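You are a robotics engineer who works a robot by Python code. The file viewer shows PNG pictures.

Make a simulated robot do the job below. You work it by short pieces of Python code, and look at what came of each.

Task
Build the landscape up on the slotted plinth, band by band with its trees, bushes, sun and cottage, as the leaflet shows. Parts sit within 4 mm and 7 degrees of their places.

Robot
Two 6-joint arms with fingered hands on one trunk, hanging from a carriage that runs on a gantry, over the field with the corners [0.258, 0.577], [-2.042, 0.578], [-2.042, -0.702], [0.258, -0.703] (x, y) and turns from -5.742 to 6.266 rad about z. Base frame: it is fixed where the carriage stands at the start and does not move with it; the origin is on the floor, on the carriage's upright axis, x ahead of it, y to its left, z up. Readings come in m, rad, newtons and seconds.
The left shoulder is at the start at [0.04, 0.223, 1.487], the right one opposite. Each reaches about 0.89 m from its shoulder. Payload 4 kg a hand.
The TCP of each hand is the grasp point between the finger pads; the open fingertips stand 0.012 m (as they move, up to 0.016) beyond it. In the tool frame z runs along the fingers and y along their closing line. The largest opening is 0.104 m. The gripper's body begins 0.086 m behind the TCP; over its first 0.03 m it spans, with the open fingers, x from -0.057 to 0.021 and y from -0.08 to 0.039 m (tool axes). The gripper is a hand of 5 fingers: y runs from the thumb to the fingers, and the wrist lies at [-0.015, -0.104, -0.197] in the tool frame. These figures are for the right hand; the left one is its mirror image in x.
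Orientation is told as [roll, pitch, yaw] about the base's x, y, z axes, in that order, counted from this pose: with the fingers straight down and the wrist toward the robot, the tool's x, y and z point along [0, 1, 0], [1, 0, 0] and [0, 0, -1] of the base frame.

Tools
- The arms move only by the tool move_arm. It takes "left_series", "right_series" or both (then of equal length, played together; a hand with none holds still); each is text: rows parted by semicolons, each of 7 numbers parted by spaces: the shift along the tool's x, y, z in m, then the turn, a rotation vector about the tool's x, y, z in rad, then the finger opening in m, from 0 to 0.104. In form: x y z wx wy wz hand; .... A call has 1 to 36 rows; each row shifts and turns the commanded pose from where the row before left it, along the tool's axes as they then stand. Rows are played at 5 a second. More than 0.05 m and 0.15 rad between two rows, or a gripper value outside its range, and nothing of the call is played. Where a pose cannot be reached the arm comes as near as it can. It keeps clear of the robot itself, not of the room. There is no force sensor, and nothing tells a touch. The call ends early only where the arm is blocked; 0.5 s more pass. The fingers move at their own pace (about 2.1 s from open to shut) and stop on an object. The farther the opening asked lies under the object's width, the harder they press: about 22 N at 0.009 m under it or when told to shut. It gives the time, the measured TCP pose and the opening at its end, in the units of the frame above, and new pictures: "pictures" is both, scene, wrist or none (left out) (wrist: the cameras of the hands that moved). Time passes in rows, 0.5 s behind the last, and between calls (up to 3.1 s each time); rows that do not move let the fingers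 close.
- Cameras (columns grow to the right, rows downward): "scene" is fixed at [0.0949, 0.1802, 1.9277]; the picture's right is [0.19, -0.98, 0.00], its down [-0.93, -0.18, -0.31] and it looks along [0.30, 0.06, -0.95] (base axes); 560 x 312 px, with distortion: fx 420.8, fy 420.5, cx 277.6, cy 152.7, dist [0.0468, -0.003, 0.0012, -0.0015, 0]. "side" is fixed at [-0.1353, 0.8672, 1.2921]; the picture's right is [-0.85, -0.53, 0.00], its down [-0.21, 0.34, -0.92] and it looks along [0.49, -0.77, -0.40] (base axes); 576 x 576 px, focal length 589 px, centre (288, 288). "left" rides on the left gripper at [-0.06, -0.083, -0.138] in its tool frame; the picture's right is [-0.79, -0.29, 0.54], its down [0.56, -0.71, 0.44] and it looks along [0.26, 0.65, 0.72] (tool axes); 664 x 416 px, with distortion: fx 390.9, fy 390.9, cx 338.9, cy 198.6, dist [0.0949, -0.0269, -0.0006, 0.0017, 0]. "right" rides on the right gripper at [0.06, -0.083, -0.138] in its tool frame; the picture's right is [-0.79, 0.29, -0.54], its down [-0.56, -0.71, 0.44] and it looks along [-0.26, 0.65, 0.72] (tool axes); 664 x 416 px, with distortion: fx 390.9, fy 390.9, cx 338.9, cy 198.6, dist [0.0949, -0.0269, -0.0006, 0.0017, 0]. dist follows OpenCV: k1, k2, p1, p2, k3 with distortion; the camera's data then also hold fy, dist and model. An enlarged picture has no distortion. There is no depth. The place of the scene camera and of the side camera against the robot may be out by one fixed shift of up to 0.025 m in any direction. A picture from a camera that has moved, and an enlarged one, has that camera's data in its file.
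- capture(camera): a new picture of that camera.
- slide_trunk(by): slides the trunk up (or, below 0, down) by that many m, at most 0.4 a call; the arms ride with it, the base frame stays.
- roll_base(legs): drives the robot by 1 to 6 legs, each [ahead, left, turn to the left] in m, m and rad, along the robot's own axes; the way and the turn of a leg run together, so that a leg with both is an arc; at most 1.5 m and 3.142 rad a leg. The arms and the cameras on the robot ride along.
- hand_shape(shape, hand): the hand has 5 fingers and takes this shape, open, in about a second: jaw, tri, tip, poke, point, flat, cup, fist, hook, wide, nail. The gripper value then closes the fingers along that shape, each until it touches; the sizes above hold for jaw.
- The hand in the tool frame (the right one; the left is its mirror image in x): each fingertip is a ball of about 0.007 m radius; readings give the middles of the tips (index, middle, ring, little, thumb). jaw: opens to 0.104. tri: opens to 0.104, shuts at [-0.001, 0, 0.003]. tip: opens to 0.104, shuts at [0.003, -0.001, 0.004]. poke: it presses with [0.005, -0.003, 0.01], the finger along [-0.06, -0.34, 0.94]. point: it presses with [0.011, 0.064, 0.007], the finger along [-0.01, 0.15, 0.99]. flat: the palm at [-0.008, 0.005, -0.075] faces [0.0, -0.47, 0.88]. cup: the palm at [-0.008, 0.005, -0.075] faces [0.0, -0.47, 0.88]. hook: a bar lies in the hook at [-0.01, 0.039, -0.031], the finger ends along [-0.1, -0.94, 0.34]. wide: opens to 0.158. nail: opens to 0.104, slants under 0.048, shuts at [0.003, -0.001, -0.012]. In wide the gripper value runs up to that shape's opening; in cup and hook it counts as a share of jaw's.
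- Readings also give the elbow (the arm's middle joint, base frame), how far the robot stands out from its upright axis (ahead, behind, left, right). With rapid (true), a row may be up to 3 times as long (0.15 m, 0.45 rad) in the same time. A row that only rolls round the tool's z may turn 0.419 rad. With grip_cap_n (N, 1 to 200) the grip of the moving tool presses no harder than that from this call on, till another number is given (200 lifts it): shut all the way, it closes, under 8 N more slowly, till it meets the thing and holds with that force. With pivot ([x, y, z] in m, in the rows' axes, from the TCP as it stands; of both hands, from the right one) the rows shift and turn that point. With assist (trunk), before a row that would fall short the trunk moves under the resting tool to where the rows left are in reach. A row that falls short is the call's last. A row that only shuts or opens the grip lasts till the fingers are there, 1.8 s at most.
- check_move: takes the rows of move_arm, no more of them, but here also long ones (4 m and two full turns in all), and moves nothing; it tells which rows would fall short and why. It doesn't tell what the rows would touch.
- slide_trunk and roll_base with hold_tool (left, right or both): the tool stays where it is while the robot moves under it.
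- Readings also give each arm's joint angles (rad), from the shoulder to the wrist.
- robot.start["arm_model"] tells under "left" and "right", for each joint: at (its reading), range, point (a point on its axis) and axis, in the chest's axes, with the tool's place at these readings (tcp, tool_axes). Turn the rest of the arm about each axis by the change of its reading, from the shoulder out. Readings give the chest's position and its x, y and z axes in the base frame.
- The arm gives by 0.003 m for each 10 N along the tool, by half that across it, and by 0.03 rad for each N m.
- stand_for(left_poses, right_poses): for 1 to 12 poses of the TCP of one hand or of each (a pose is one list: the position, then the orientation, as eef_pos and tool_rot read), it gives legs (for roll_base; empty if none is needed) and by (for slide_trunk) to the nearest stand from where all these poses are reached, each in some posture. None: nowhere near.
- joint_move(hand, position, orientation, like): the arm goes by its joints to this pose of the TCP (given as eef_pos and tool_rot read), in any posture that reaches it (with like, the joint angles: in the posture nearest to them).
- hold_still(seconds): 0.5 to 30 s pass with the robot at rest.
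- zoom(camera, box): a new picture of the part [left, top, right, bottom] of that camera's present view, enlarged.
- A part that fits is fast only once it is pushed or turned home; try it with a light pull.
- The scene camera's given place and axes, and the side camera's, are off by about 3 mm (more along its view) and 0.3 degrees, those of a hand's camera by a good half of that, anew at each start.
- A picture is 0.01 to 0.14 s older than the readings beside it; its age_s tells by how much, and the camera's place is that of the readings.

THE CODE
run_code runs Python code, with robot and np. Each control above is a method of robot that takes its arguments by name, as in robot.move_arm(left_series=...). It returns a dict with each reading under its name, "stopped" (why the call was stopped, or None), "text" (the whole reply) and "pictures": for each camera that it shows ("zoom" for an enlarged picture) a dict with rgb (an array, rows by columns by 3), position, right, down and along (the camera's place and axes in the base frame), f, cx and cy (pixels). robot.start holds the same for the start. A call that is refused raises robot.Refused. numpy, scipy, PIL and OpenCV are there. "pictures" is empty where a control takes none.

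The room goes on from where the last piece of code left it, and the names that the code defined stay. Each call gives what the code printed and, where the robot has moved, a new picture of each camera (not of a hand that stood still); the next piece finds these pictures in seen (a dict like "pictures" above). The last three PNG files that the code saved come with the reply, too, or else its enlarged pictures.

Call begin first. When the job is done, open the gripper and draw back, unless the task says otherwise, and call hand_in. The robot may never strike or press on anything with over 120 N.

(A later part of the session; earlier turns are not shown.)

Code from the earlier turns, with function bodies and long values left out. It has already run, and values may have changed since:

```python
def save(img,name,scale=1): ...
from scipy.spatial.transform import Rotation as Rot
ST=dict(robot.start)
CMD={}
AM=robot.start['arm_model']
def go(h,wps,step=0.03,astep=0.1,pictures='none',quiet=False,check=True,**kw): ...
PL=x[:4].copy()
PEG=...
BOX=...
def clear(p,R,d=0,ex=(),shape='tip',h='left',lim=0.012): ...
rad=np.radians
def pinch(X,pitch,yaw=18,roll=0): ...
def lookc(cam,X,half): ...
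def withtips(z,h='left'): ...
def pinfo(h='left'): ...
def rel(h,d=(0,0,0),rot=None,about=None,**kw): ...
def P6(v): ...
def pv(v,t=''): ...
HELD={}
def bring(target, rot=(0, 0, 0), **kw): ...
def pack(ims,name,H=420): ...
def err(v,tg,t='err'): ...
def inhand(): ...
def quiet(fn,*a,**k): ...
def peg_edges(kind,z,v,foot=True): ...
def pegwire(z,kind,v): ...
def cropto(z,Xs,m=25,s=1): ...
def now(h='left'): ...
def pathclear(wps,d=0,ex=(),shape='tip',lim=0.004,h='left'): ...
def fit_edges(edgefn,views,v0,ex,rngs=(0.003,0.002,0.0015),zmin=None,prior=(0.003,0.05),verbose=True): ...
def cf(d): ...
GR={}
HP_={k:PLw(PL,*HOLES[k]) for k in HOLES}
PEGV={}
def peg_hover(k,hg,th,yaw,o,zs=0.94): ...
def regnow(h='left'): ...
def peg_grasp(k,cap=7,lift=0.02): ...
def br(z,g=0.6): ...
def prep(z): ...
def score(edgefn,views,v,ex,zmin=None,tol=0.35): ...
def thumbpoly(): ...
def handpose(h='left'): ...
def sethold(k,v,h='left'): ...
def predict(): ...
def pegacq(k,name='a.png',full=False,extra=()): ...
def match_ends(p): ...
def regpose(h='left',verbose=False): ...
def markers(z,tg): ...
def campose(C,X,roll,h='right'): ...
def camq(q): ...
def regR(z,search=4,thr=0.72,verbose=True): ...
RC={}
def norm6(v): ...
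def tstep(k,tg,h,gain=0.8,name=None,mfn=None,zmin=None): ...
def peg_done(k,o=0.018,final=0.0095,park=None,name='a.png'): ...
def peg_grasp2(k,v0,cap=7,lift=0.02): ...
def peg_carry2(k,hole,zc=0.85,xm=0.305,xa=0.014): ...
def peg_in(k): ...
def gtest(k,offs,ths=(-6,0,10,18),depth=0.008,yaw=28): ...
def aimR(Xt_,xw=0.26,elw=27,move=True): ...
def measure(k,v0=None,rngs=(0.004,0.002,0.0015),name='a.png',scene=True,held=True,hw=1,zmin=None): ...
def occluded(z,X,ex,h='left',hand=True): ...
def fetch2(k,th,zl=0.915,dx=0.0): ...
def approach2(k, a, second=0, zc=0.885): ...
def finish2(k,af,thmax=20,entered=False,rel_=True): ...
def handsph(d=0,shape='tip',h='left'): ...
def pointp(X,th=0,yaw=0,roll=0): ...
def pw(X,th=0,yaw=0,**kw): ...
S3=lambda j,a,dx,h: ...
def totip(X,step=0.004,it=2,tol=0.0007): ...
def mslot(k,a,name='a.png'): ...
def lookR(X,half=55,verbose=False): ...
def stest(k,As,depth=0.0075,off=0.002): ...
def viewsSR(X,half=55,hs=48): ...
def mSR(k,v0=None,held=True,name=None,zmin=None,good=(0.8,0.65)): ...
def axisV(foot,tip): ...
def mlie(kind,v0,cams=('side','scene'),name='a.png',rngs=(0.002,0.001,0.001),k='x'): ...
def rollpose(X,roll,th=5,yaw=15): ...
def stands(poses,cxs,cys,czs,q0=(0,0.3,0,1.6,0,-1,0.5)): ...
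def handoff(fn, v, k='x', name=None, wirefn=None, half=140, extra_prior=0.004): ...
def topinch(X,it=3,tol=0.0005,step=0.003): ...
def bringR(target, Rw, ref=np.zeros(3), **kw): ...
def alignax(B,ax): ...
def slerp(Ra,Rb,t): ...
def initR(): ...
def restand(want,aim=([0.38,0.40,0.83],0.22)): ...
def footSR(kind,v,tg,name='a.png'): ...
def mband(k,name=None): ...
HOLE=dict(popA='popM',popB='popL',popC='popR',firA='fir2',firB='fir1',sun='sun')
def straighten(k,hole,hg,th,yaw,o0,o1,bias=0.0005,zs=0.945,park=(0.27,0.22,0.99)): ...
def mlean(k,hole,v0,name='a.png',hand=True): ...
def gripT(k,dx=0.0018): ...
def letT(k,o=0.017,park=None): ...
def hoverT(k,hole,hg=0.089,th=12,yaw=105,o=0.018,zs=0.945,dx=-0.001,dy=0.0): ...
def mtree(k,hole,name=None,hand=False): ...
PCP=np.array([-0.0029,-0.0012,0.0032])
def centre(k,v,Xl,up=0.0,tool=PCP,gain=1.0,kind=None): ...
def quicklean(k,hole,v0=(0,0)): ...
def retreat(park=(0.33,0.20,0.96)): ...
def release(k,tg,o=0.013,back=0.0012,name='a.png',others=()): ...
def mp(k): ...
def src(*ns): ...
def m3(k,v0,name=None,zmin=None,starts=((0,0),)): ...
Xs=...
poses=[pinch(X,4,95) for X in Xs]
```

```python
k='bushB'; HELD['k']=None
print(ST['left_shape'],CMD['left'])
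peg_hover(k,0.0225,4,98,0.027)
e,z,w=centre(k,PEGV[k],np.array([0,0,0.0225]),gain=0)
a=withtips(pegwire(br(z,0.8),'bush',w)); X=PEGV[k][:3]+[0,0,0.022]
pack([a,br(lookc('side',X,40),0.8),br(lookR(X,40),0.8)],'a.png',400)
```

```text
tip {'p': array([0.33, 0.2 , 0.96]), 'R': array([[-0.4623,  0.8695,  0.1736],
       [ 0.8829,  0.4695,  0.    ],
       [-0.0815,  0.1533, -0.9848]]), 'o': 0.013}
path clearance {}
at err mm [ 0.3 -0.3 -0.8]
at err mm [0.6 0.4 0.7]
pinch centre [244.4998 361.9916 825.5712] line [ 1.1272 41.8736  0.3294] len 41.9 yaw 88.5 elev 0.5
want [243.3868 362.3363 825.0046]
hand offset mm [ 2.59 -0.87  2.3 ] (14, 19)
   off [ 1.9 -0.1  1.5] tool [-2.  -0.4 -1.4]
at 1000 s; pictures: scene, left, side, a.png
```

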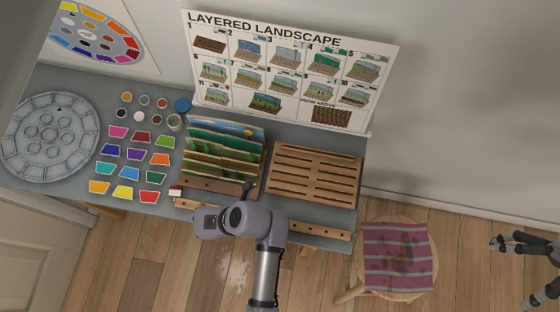

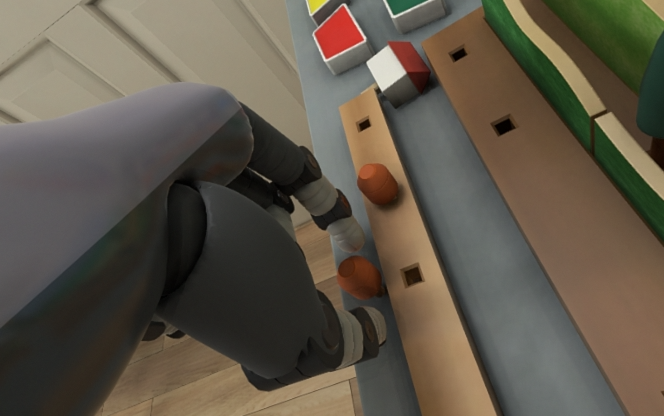

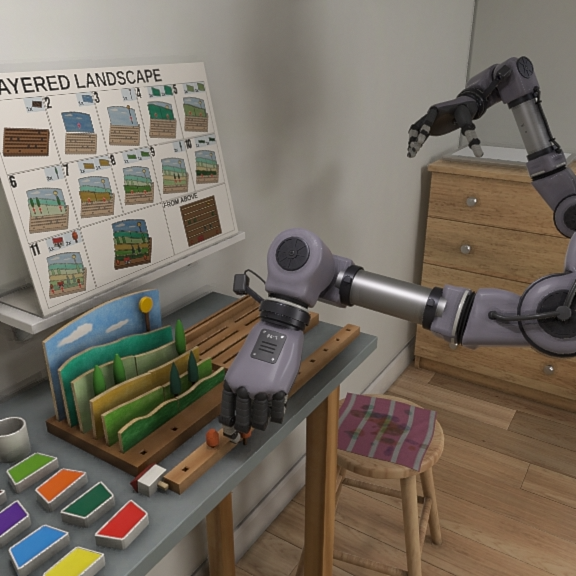

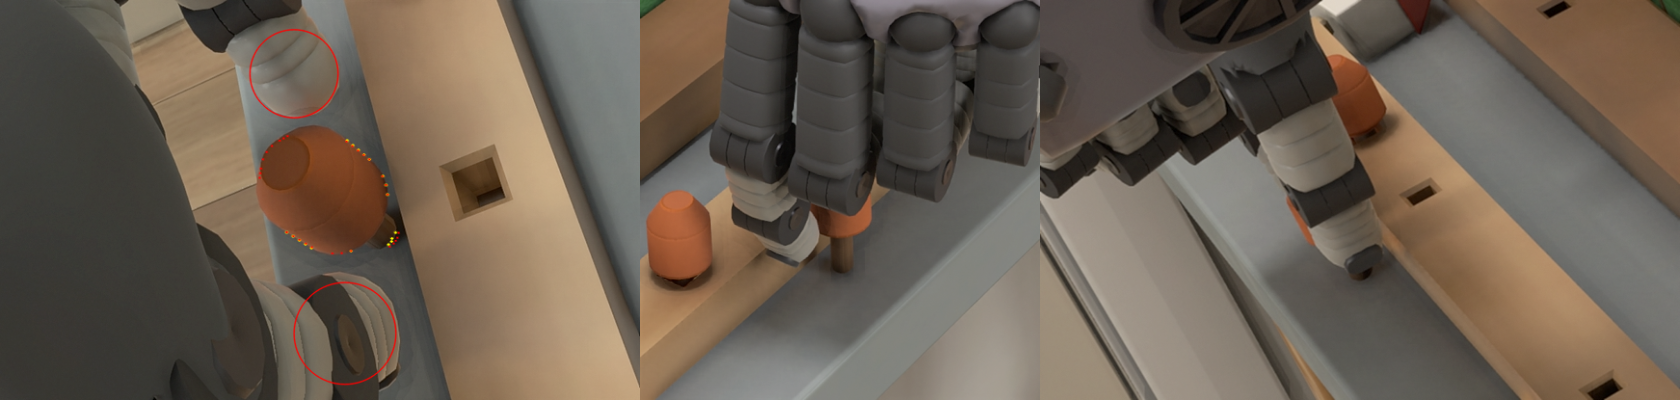

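```python
p_,R_,n_=regnow(); print((p_-now()[0])*1000,n_,np.degrees(Rot.from_matrix(R_@now()[1].T).as_rotvec()))
print('pinch by reg',(p_+R_@PCP)*1000)
e,z,w=centre(k,PEGV[k],np.array([0,0,0.0222]),gain=0.9)
e,z,w=centre(k,PEGV[k],np.array([0,0,0.0222]),gain=0)
p_,R_,n_=regnow(); print('pinch by reg',(p_+R_@PCP)*1000,n_)
a=withtips(pegwire(br(z,0.8),'bush',w)); X=PEGV[k][:3]+[0,0,0.022]
pack([a,br(lookc('side',X,40),0.8)],'a.png',400)
```

```text
reg 2 0 7 0 [-1.8  0.9 -1.5 -0.1 -0.6  0.8] med mm 0.10 []
[-1.7884  0.9334 -1.4614] 5 [-0.0075 -0.033   0.0441]
pinch by reg [242.2507 362.5109 824.3292]
hand offset mm [ 2.58 -0.83  2.97] (14, 20)
   off [ 1.9 -0.1  1.9] tool [-2.  -0.4 -1.7]
hand offset mm [ 2.94 -0.11  3.38] (13, 18)
   off [0.4 0.1 1.6] tool [-0.5  0.  -1.5]
reg 2 0 7 0 [-2.2  0.3 -1.9 -0.2 -0.4  0.7] med mm 0.10 []
pinch by reg [243.7788 362.3917 824.602 ] 5
at 1001 s; pictures: scene, side, a.png
```

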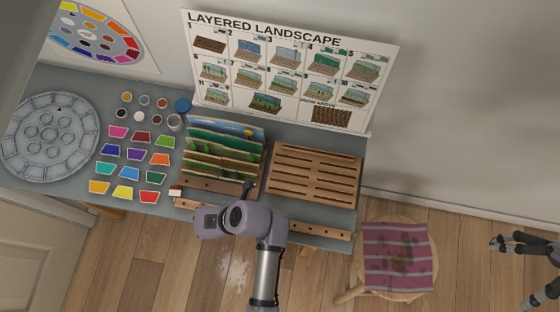

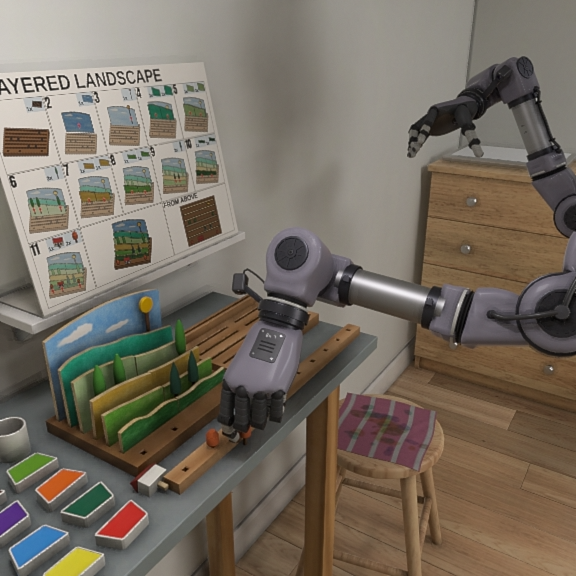

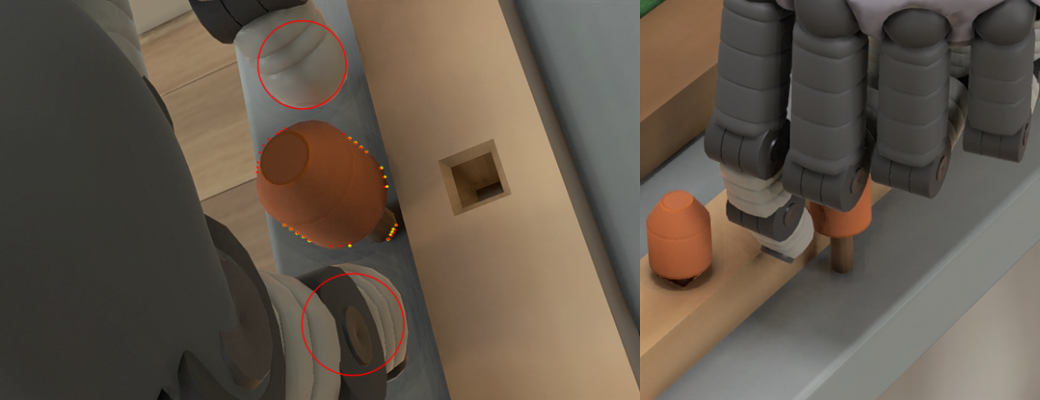

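```python
v0=PEGV[k].copy()
v=peg_grasp2(k,v0,cap=5,lift=0.025)
print(ST['left_opening'] if 'left_opening' in ST else [k_ for k_ in ST])
```

```text
pinch centre [246.0393 362.1033 826.3285] line [ 5.1353 25.7373 -2.4082] len 26.4 yaw 78.7 elev -5.2
   fit [15, 8, 16] [15, 14, 22] reg [0, 9] [0. 0. 0.]
bushB foot mm [242.78 360.73 827.56] rot deg (x,y,z) [-2.83 -1.67  0.  ]
   in hand [-0.5 -2.  25.6] [ 177.29   -2.53 -171.83]
0.0125
at 1005 s; pictures: scene, left, side, b.png
```

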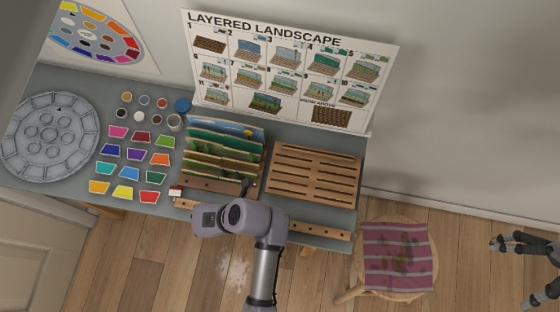

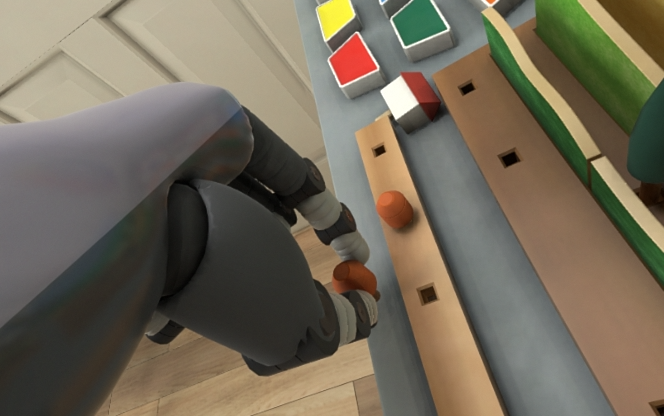

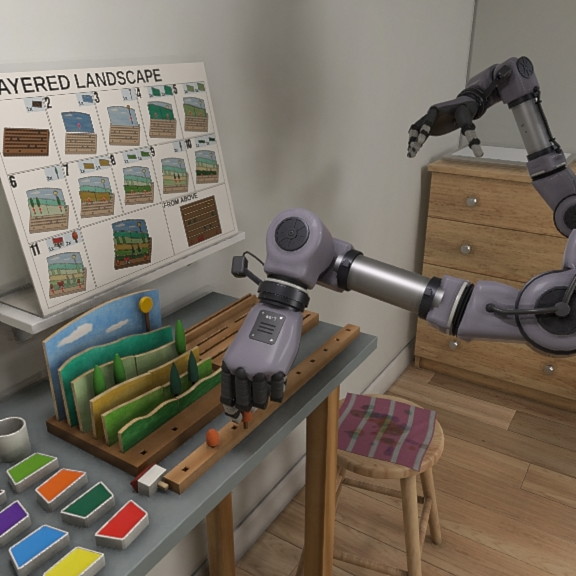

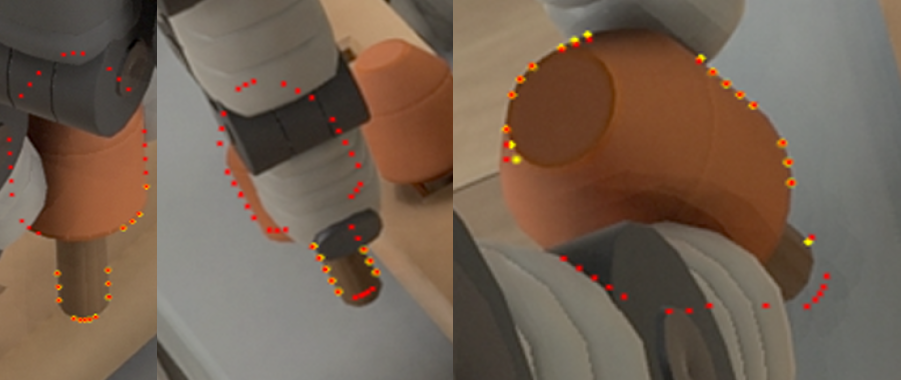

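```python
v=peg_carry2(k,'bushR',zc=0.84,xm=0.29,xa=0.012); pinfo()
footSR('bush',v,HP_['bushR'],'b.png')
```

```text
path clearance {}
   fit [14, 14, 14] [16, 20, 23] reg [0, 22] [0. 0. 0.]
err mm [-1.12  0.11  9.74] deg [ 0.6  -0.58 -0.14]
   in hand [-1.1 -1.9 26.4] [ 177.93   -1.61 -172.03]
pinch centre [326.1825 295.6564 855.2098] line [ 1.9773 25.833   0.2933] len 25.9 yaw 85.6 elev 0.6
at 1008 s; pictures: scene, left, side, a.png, b.png
```

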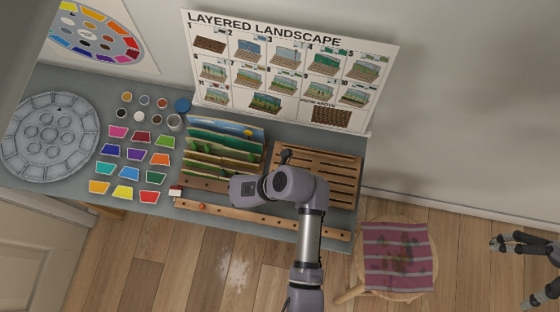

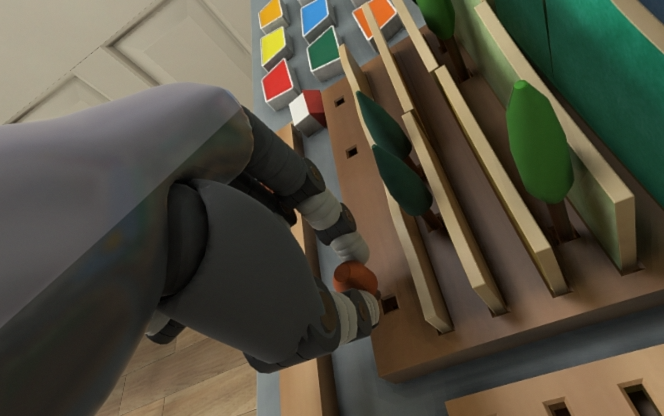

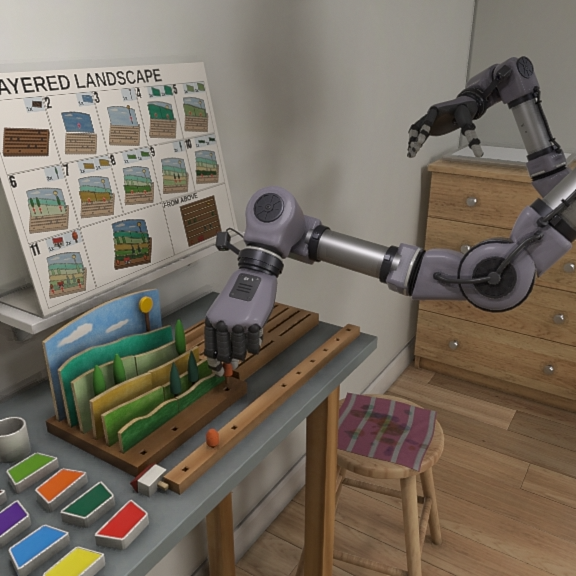

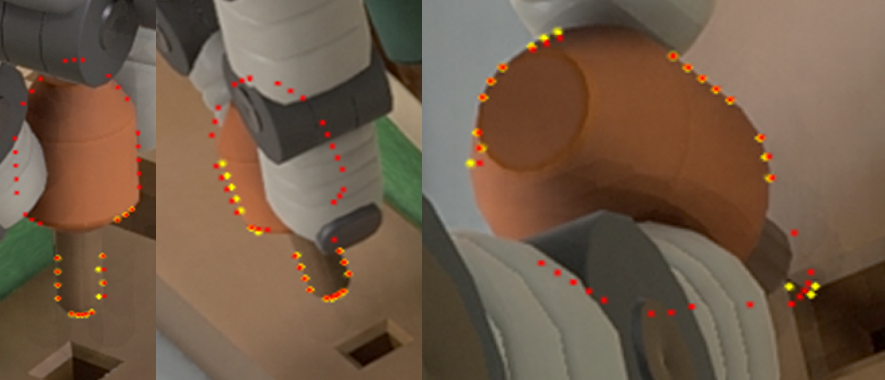

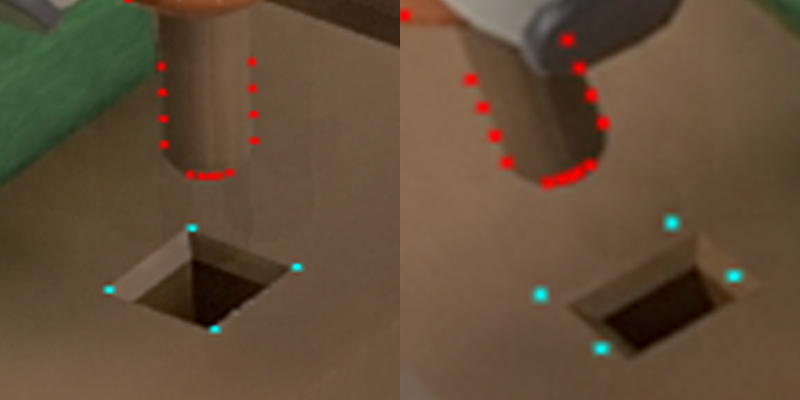

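```python
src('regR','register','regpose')
zz=lookc('right',[0.335,0.36,0.823],66); save(br(zz,0.8)['rgb'],'a.png'); print(ST['chest position'])
```

```text
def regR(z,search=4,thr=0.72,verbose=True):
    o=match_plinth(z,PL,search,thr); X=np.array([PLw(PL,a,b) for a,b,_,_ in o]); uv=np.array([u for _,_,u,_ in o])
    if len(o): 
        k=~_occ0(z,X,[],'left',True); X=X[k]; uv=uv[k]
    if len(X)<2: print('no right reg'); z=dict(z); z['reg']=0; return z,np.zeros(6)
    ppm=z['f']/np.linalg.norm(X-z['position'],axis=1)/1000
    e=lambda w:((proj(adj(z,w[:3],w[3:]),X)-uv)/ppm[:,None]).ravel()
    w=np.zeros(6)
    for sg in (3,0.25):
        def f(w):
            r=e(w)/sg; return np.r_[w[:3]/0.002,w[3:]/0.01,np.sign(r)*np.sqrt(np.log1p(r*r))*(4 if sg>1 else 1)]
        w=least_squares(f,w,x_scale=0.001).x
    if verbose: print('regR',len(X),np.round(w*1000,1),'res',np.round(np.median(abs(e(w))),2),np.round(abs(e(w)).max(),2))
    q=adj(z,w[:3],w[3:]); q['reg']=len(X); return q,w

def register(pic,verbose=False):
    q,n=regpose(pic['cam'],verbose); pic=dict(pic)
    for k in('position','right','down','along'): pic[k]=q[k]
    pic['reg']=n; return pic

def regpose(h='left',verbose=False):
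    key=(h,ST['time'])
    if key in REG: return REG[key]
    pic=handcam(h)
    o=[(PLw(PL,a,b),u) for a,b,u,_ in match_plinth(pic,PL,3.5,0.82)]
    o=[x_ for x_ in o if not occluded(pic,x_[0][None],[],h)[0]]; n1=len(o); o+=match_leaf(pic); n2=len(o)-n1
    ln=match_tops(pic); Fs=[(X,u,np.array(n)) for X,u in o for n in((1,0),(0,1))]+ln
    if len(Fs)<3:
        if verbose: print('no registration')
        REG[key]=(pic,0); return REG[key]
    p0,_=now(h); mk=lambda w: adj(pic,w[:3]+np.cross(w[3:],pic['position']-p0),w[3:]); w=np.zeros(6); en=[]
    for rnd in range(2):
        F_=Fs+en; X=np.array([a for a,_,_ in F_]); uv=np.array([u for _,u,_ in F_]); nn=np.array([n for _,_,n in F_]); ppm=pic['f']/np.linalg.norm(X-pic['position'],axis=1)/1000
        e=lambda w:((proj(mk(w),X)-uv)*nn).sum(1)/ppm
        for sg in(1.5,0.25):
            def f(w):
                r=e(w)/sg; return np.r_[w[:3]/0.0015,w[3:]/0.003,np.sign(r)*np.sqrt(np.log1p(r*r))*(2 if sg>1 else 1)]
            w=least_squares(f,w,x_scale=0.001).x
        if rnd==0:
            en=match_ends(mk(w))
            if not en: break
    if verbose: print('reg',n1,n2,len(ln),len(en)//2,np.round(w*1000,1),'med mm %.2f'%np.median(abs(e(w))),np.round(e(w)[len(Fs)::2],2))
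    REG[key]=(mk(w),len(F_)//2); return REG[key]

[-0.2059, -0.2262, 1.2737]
at 1008 s; pictures: a.png
```

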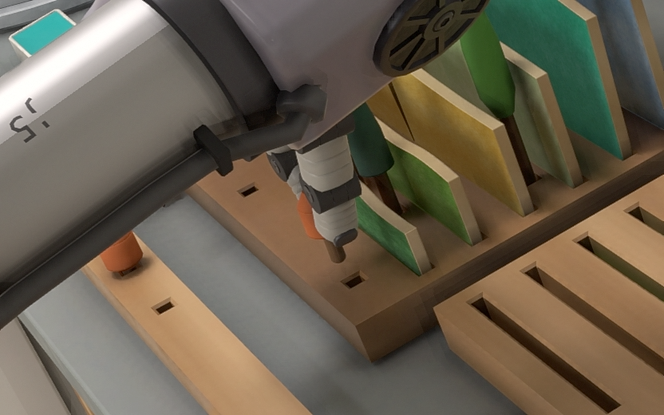

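```python
def reR(X=(0.335,0.36,0.823),search=5,thr=0.8):
    zz=lookc('right',X,60); zz.update(RC['pose']); z1,w=regR(zz,search,thr)
    if z1['reg']>=2:
        z1,w=regR(z1,2,thr)
        RC.update(pose={k_:z1[k_] for k_ in('position','right','down','along')},n=z1['reg'],w=w,key=ST['time'])
    return z1['reg']
def lookR(X,half=55,verbose=False):
    z=lookc('right',X,half)
    if RC.get('key')!=ST['time']:
        zz=lookc('right',[0.335,0.37,0.825],60); zz.update(RC['pose']); z2,w=quiet(regR,zz,4,0.82,verbose=False)
        if z2['reg']>=2 and abs(w[:3]).max()<0.004: RC.update(pose={k_:z2[k_] for k_ in('position','right','down','along')},n=z2['reg'],w=w)
        else: RC.update(n=0,w=np.zeros(6))
        RC['key']=ST['time']
    z.update(RC['pose']); z['reg']=RC['n']
    if not RC['n']: z['w']=0.6
    return z
print(reR())
v=mSR(k,name='a.png'); err(v,HP_['bushR']); inhand(); footSR('bush',v,HP_['bushR'],'b.png')
```

```text
regR 2 [-0.   0.   0.   1.4  0.2  1. ] res 0.0 0.0
regR 2 [ 0. -0. -0.  0. -0.  0.] res 0.0 0.0
2
   fit [12, 20, 21] [16, 20, 21] reg [2, 22] [ 0. -0.  0.]
err mm [-1.85  1.28 10.31] deg [ 3.36  1.06 -0.14]
   in hand [-0.5 -0.6 25.9] [-179.31   -3.24 -171.95]
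at 1008 s; pictures: a.png, b.png
```

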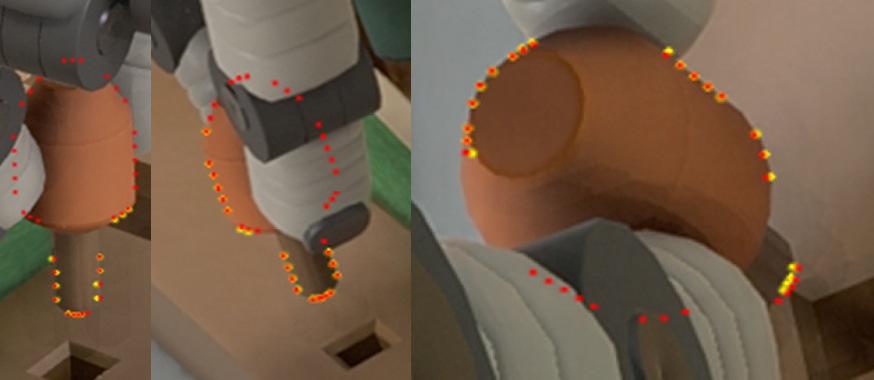

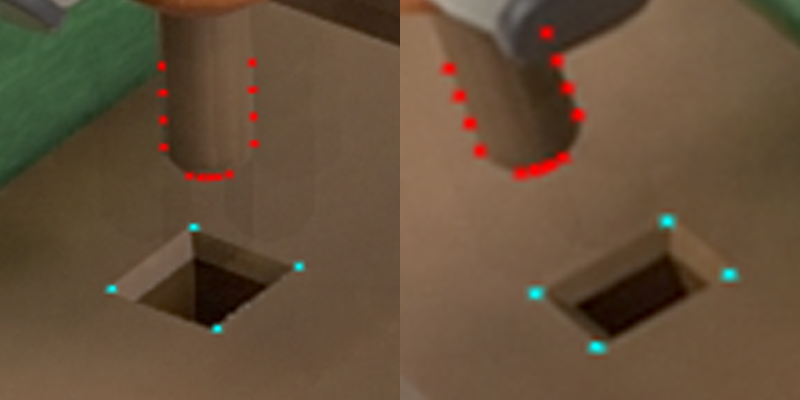

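```python
tg=HP_['bushR']
go('left',[bring(tg+[0,0,0.005],(rad(0.5),rad(0.2),0),n=3,step=0.003)],quiet=True)
v=mSR(k,name='a.png'); err(v,tg); inhand()
v=tstep(k,tg,0.002,name='a.png'); footSR('bush',v,tg,'b.png')
```

```text
fit [13, 18, 21] [16, 19, 21] reg [0, 20] [0. 0. 0.]
err mm [0.24 0.3  4.33] deg [ 0.52  0.58 -0.14]
   in hand [-0.3 -0.5 26. ] [-179.48   -3.6  -171.97]
   fit [12, 11, 21] [16, 18, 21] reg [0, 20] [0. 0. 0.]
err mm [-1.2  -0.03  2.9 ] deg [ 0.67  0.29 -0.14]
   in hand [-0.4 -0.5 26. ] [-179.36   -3.39 -171.96]
at 1010 s; pictures: scene, left, side, a.png, b.png
```

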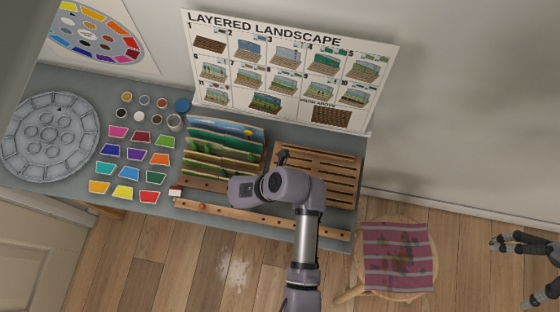

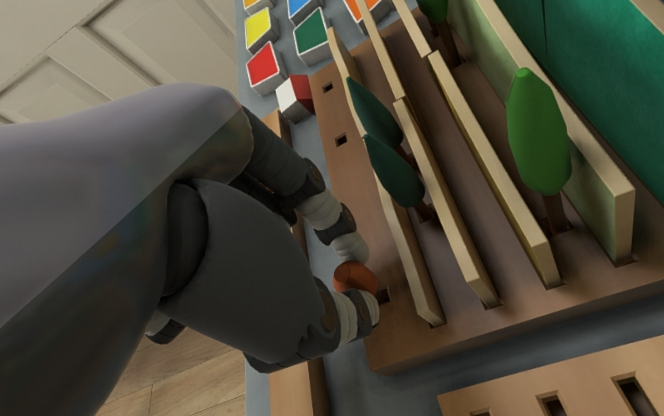

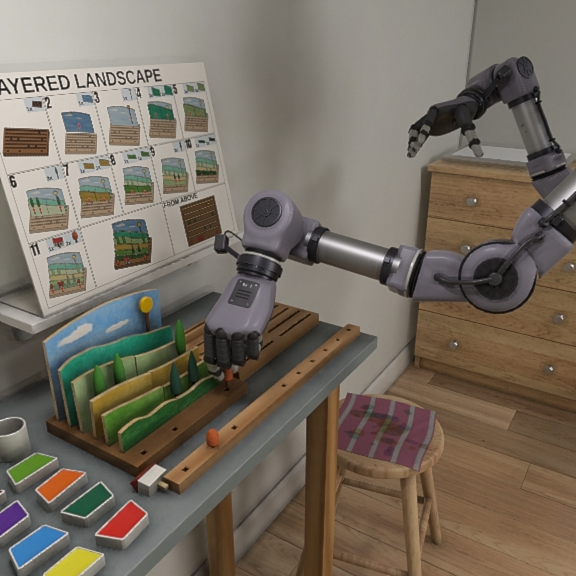

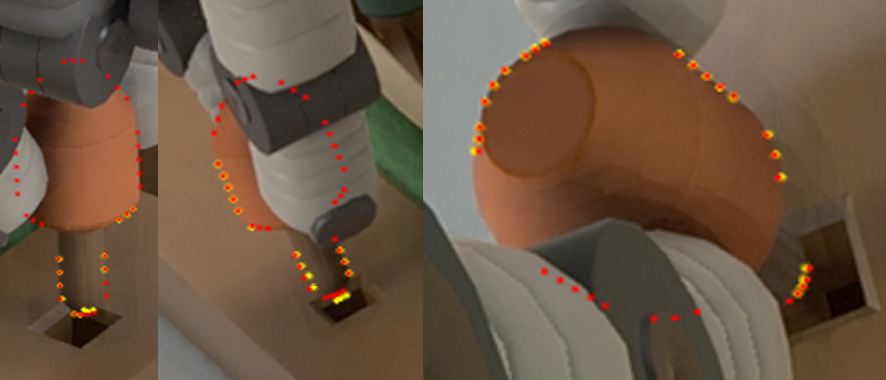

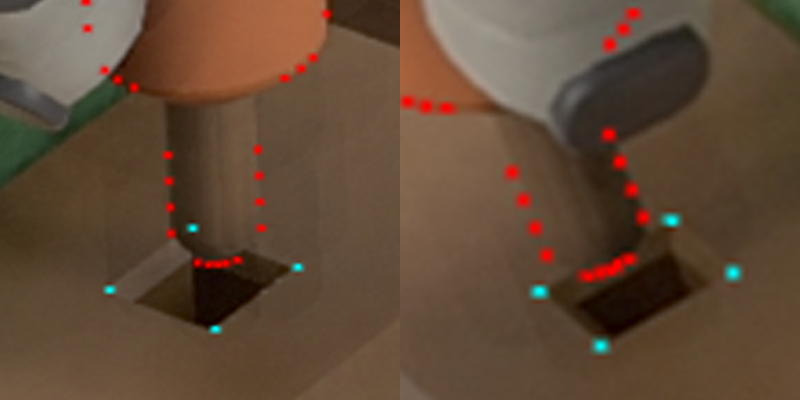

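```python
v=tstep(k,tg,0.0015,name='a.png'); footSR('bush',v,tg,'b.png')
```

```text
fit [12, 15, 21] [16, 20, 21] reg [0, 20] [0. 0. 0.]
err mm [-1.11 -0.17  1.22] deg [ 0.37  0.81 -0.14]
   in hand [-0.2 -0.6 25.9] [-179.63   -3.89 -171.96]
at 1010 s; pictures: scene, side, a.png, b.png
```

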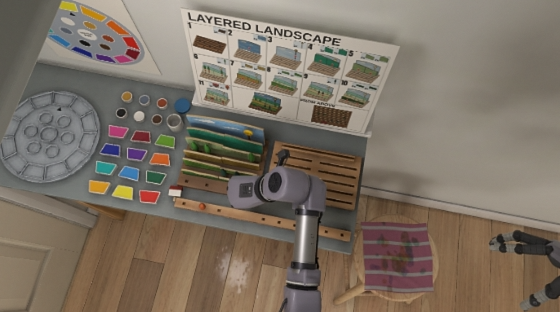

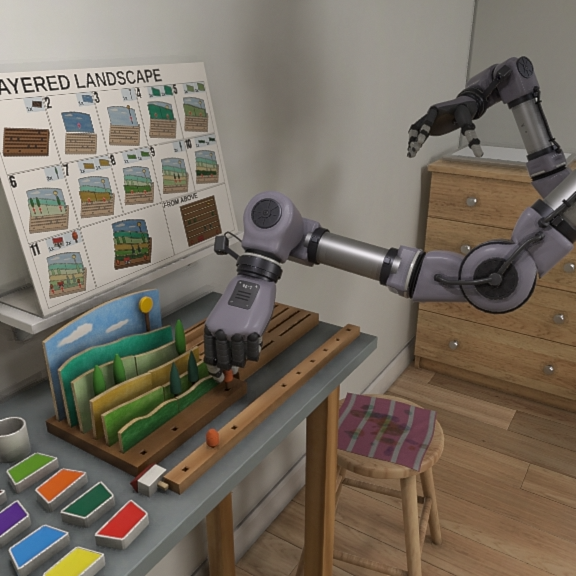

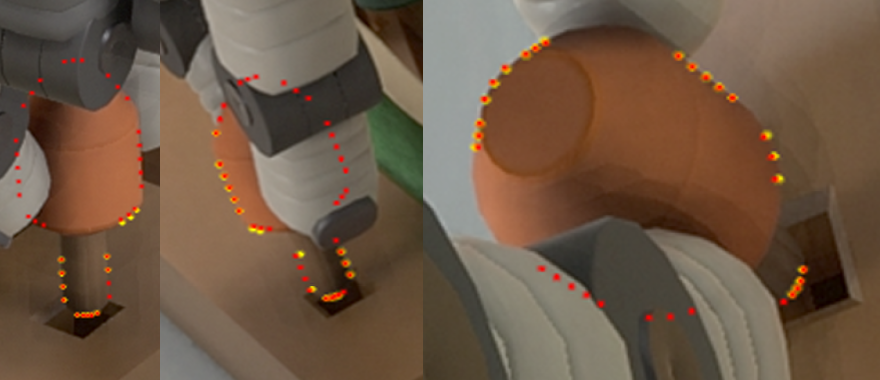

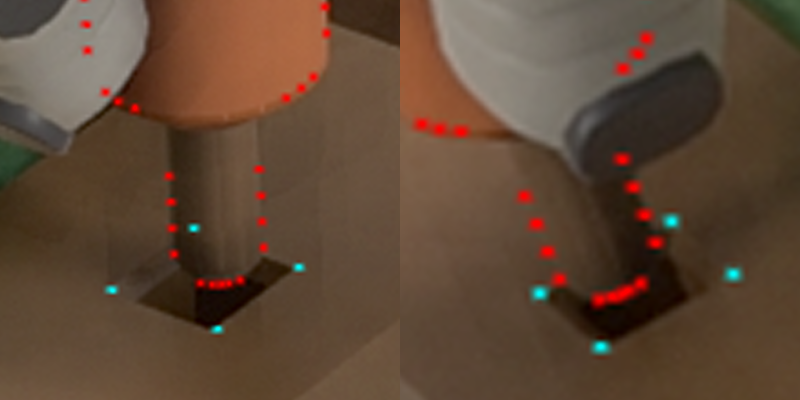

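```python
for i in range(3):
    v=tstep(k,tg,0.0012,name='a.png')
    if max(abs(v[:2]-tg[:2]))<0.0004: break
footSR('bush',v,tg,'b.png')
```

```text
fit [15, 16, 21] [16, 20, 21] reg [0, 20] [0. 0. 0.]
err mm [-0.15 -0.06  0.86] deg [ 0.71  0.2  -0.14]
   in hand [-0.4 -0.4 26.1] [-179.29   -3.31 -171.96]
at 1011 s; pictures: scene, side, a.png, b.png
```

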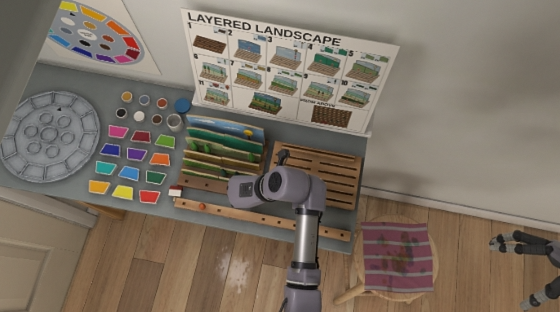

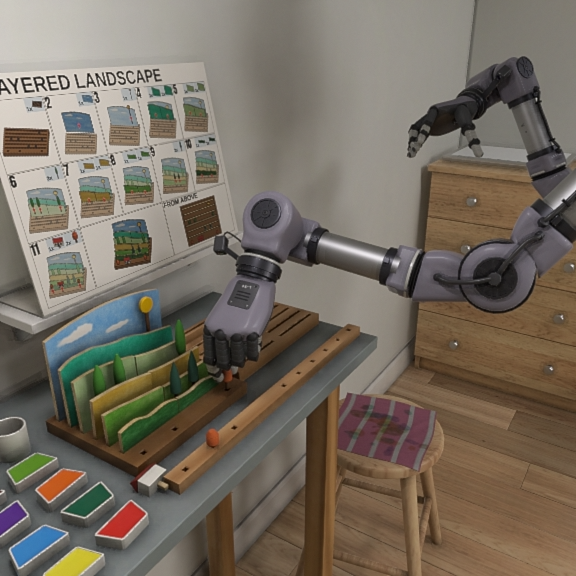

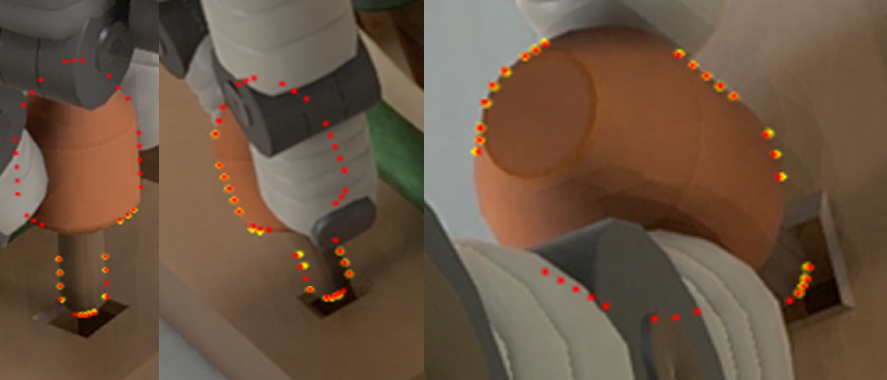

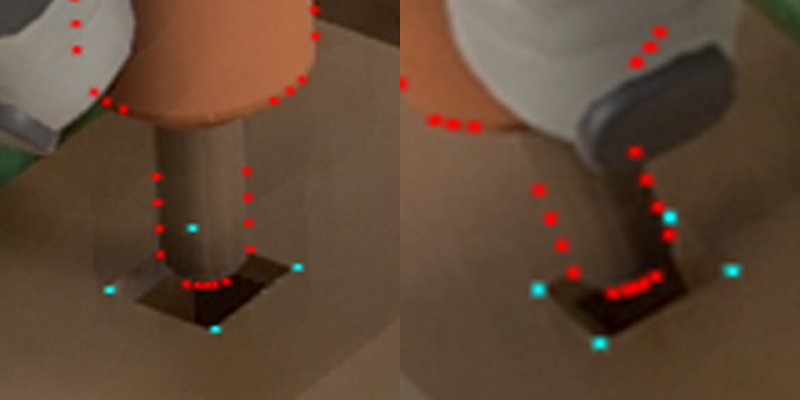

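```python
e=v[:3]-tg
go('left',rel('left',(0.0003,0,-(e[2]+0.0055)),step=0.0015),quiet=True,check=False)
v=mSR(k,name='a.png',zmin=PL[2]+0.001); err(v,tg); inhand(); footSR('bush',v,tg,'b.png')
```

```text
fit [4, 9, 17] [4, 9, 17] reg [0, 18] [0. 0. 0.]
err mm [ 0.31 -0.23 -6.21] deg [ 1.14  2.35 -0.14]
   in hand [ 0.5  0.  25.9] [-178.9    -5.42 -171.96]
at 1012 s; pictures: scene, left, side, a.png, b.png
```

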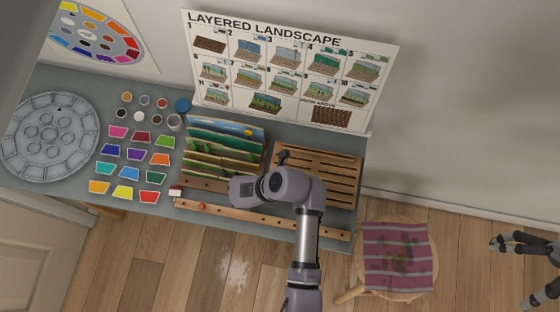

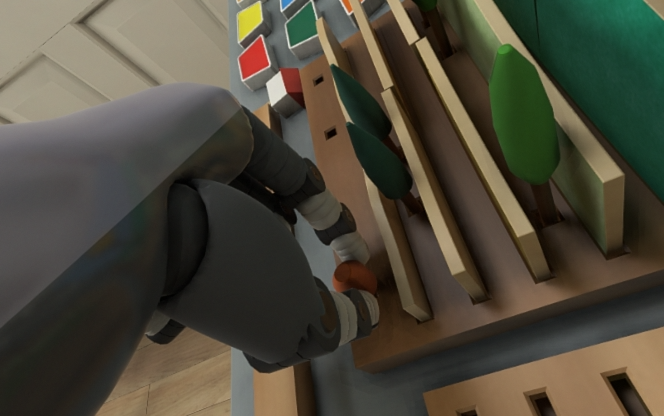

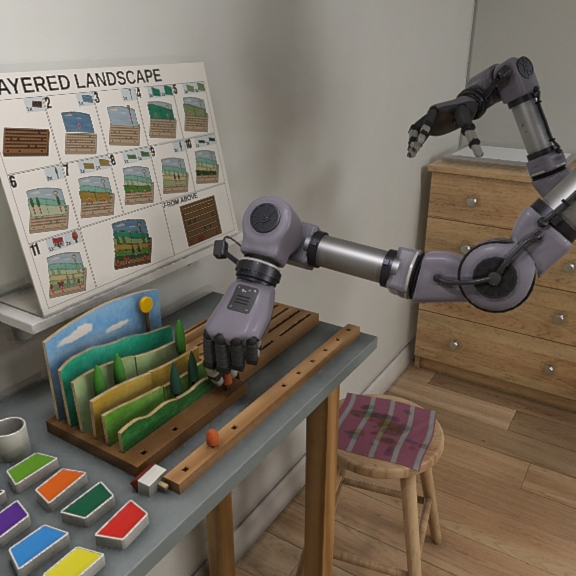

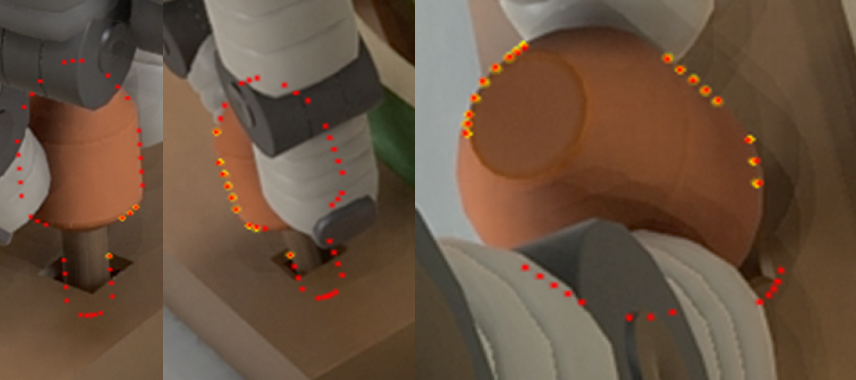

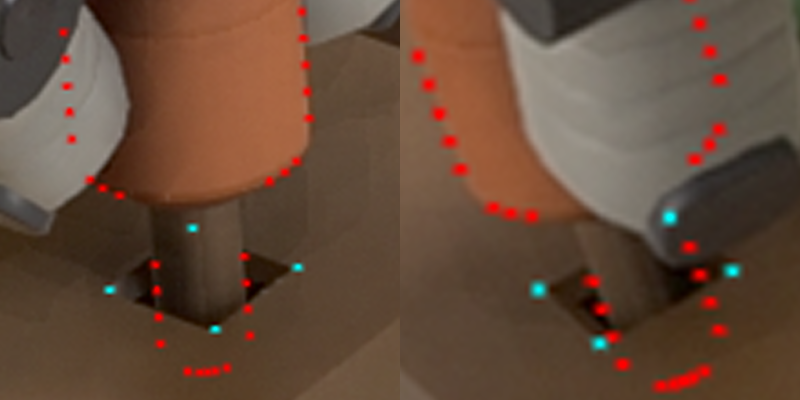

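```python
go('left',rel('left',(-0.001,0.0003,-0.0038),step=0.0015),quiet=True,check=False)
v=mSR(k,name='a.png',zmin=PL[2]+0.001); err(v,tg); inhand(); p,R=P6(v); print('crown',(p+R@[0,0,0.022]-tg)*1000)
```

```text
fit [3, 5, 17] [3, 5, 17] reg [0, 18] [0. 0. 0.]
err mm [ 0.02 -0.17 -9.23] deg [ 0.25  0.52 -0.14]
   in hand [-0.4 -0.6 26. ] [-179.79   -3.6  -171.95]
crown [ 0.2152 -0.2672 12.7656]
at 1013 s; pictures: scene, side, a.png
```

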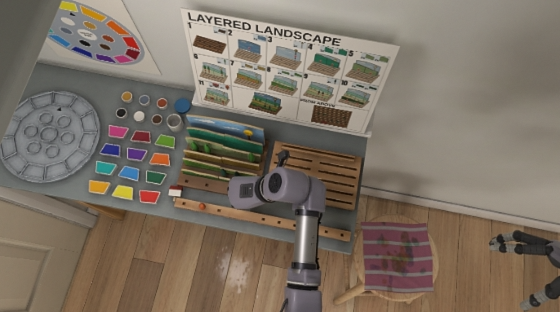

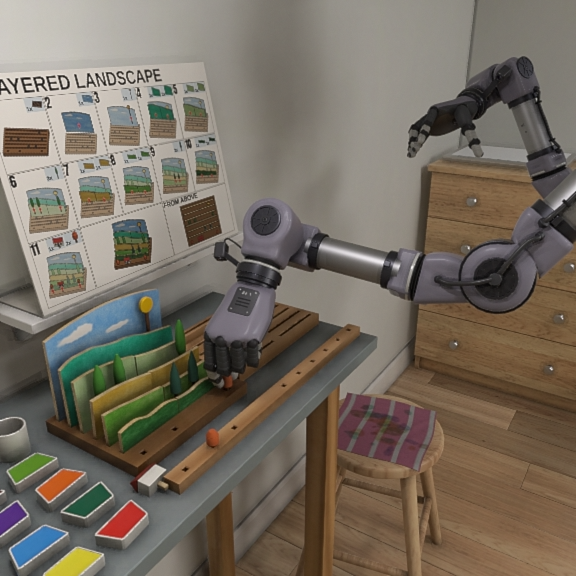

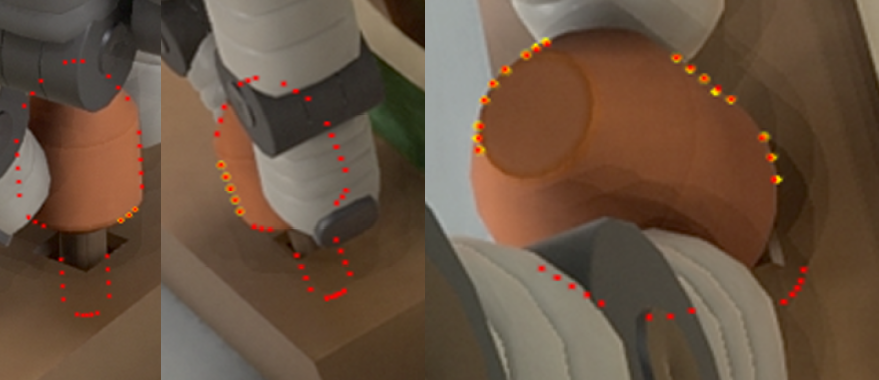

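```python
w=peg_done(k,o=0.024,final=0.0102,park=[0.27,0.25,0.95]); HOLE['bushB']='bushR'
w=mtree('bushB','bushR',name='b.png')
```

```text
pinch centre [327.7496 296.3325 835.2075] line [ 0.7111 38.071  -0.5847] len 38.1 yaw 88.9 elev -0.9
path clearance {'bushB': (1.5, 'thumb')}
left hand would fall short: row 20 (row 20: joint 5 at its end (1 is at the shoulder); short by 0.011 m and 0.0 rad; the last pose is in reach with the trunk moved by 0.05 m; with assist the robot looks for a place from which the rows are in reach)
left fingertips at the last pose, as now bent (base frame): [[0.275, 0.265, 0.947], [0.259, 0.241, 0.997], [0.243, 0.236, 1.004], [0.227, 0.231, 1.01], [0.273, 0.227, 0.948]]
Traceback (most recent call last):
  File "code254", line 1, in <module>
    w=peg_done(k,o=0.024,final=0.0102,park=[0.27,0.25,0.95]); HOLE['bushB']='bushR'
  File "code122", line 8, in peg_done
    pathclear(wps,(o*1000-4.4)/2); go('left',wps,quiet=True); HELD['k']=None
                                   ~~^^^^^^^^^^^^^^^^^^^^^^^
  File "code12", line 11, in go
    raise RuntimeError('would fall short')
RuntimeError: would fall short
at 1016 s; pictures: scene, left, side
```

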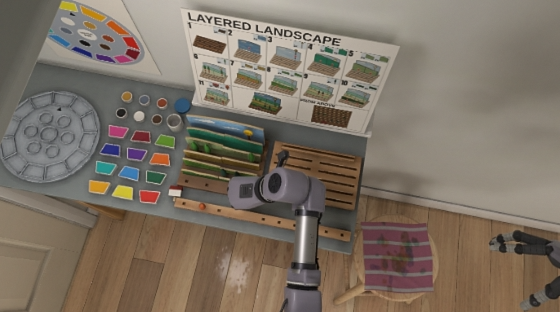

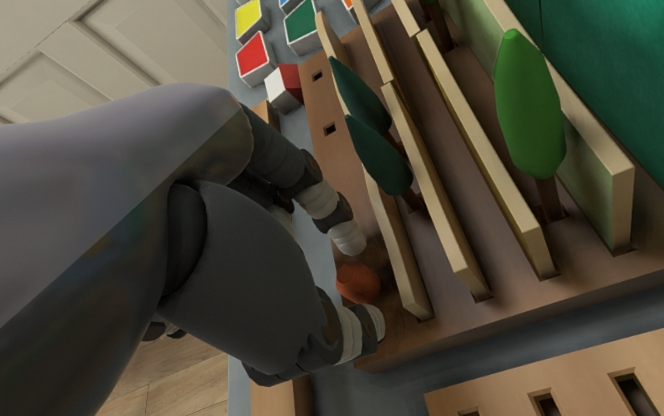

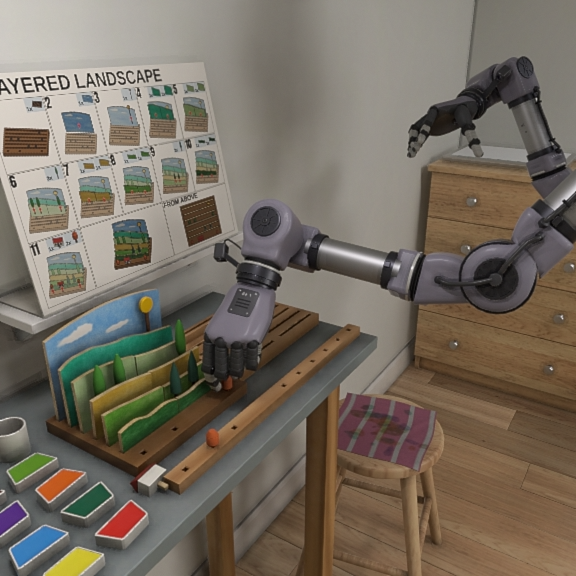

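```python
p=CMD['left']['p'].copy()
wps=[dict(p=p+[0,0,0.022],step=0.004),dict(p=[p[0]-0.015,p[1],0.89],step=0.01),dict(p=[0.275,0.40,0.90],step=0.02)]
pathclear(wps,10); go('left',wps,quiet=True); HELD['k']=None; HOLE['bushB']='bushR'
w=mtree('bushB','bushR',name='b.png')
```

```text
path clearance {'bushB': (1.7, 'thumb')}
bushB [16, 24, 0]/[17, 25, 0] mm [  0.27   0.   -11.93] deg [ 0.25  0.25 -0.14]
at 1019 s; pictures: scene, left, side, b.png
```

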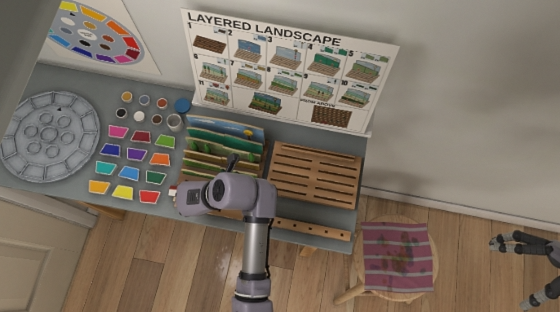

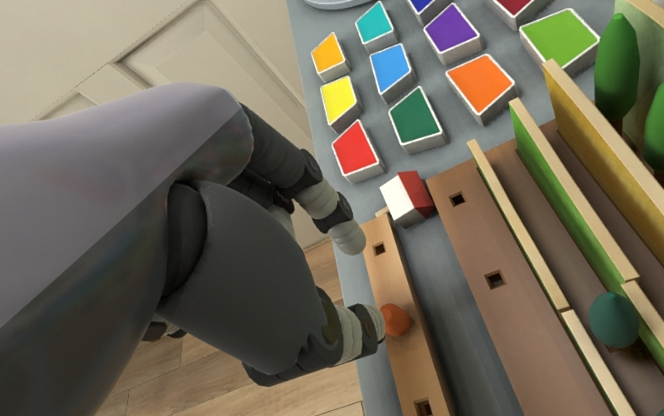

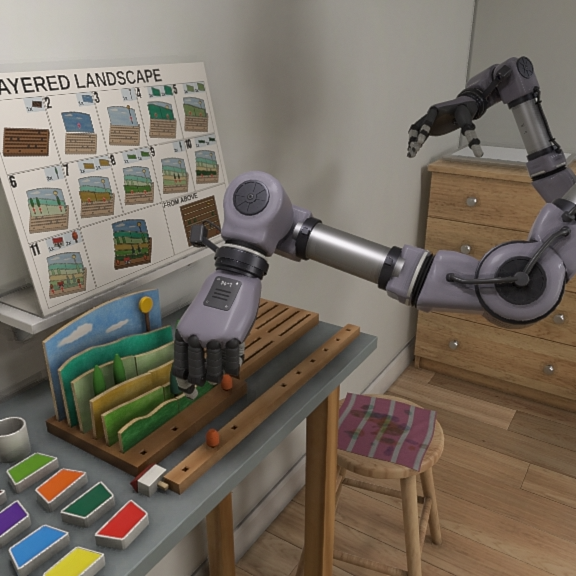

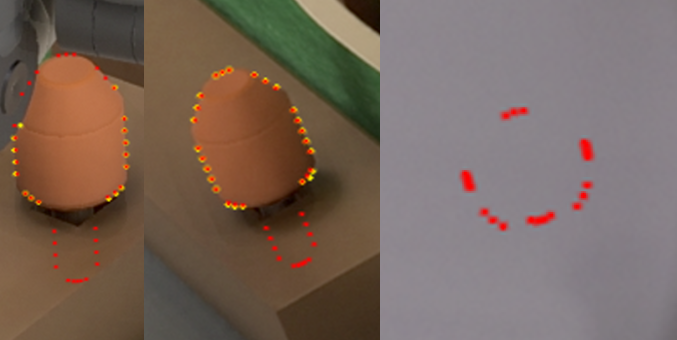

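```python
k='bushA'; PEG['bushB']=(*HP_['bushR'][:2],0.811,'bush')
a,B=P6(PEGV[k]); X=a+B@[0,0,0.0228]; p,R=pinch(X,4,98); GR.update(k=k,X=X,p=p,R=R,hg=0.0228)
wps=[dict(p=[p[0],p[1],0.87],R=R,o=0.027,step=0.015),dict(p=p+[0,0,0.02],step=0.01)]
pathclear(wps+[dict(p=p)],11.5); go('left',wps,quiet=True)
def gotoreg(p,R,it=2,tol=0.0006,step=0.004):
    for i in range(it+1):
        p_,R_,n_=quiet(regnow); e=p-p_
        print('   reg',n_,'err',np.round(-e*1000,1))
        if n_<3: print('no reg'); return
        if i==it or max(abs(e))<tol: return
        go('left',rel('left',e*(1 if i==0 else 0.8),n=2,step=step),quiet=True,check=False)
gotoreg(p+[0,0,0.018],R,it=1); gotoreg(p,R)
e,z,w=centre(k,PEGV[k],np.array([0,0,0.0228]),gain=0)
a=withtips(pegwire(br(z,0.8),'bush',w))
pack([a,br(lookc('side',X,40),0.8)],'a.png',400)
```

```text
path clearance {'strip': (3.3, 'index')}
   reg 12 err [-0.5 -1.6  4. ]
   reg 0 err [ 3.1 -0.3  0.3]
no reg
   reg 0 err [ 3.1 -0.3 18.3]
no reg
hand offset mm [ 3.02  0.92 -0.06] (10, 16)
   off [ -0.2   2.4 -18.5] tool [ 1.1  2.6 18.4]
at 1021 s; pictures: scene, left, side, a.png
```

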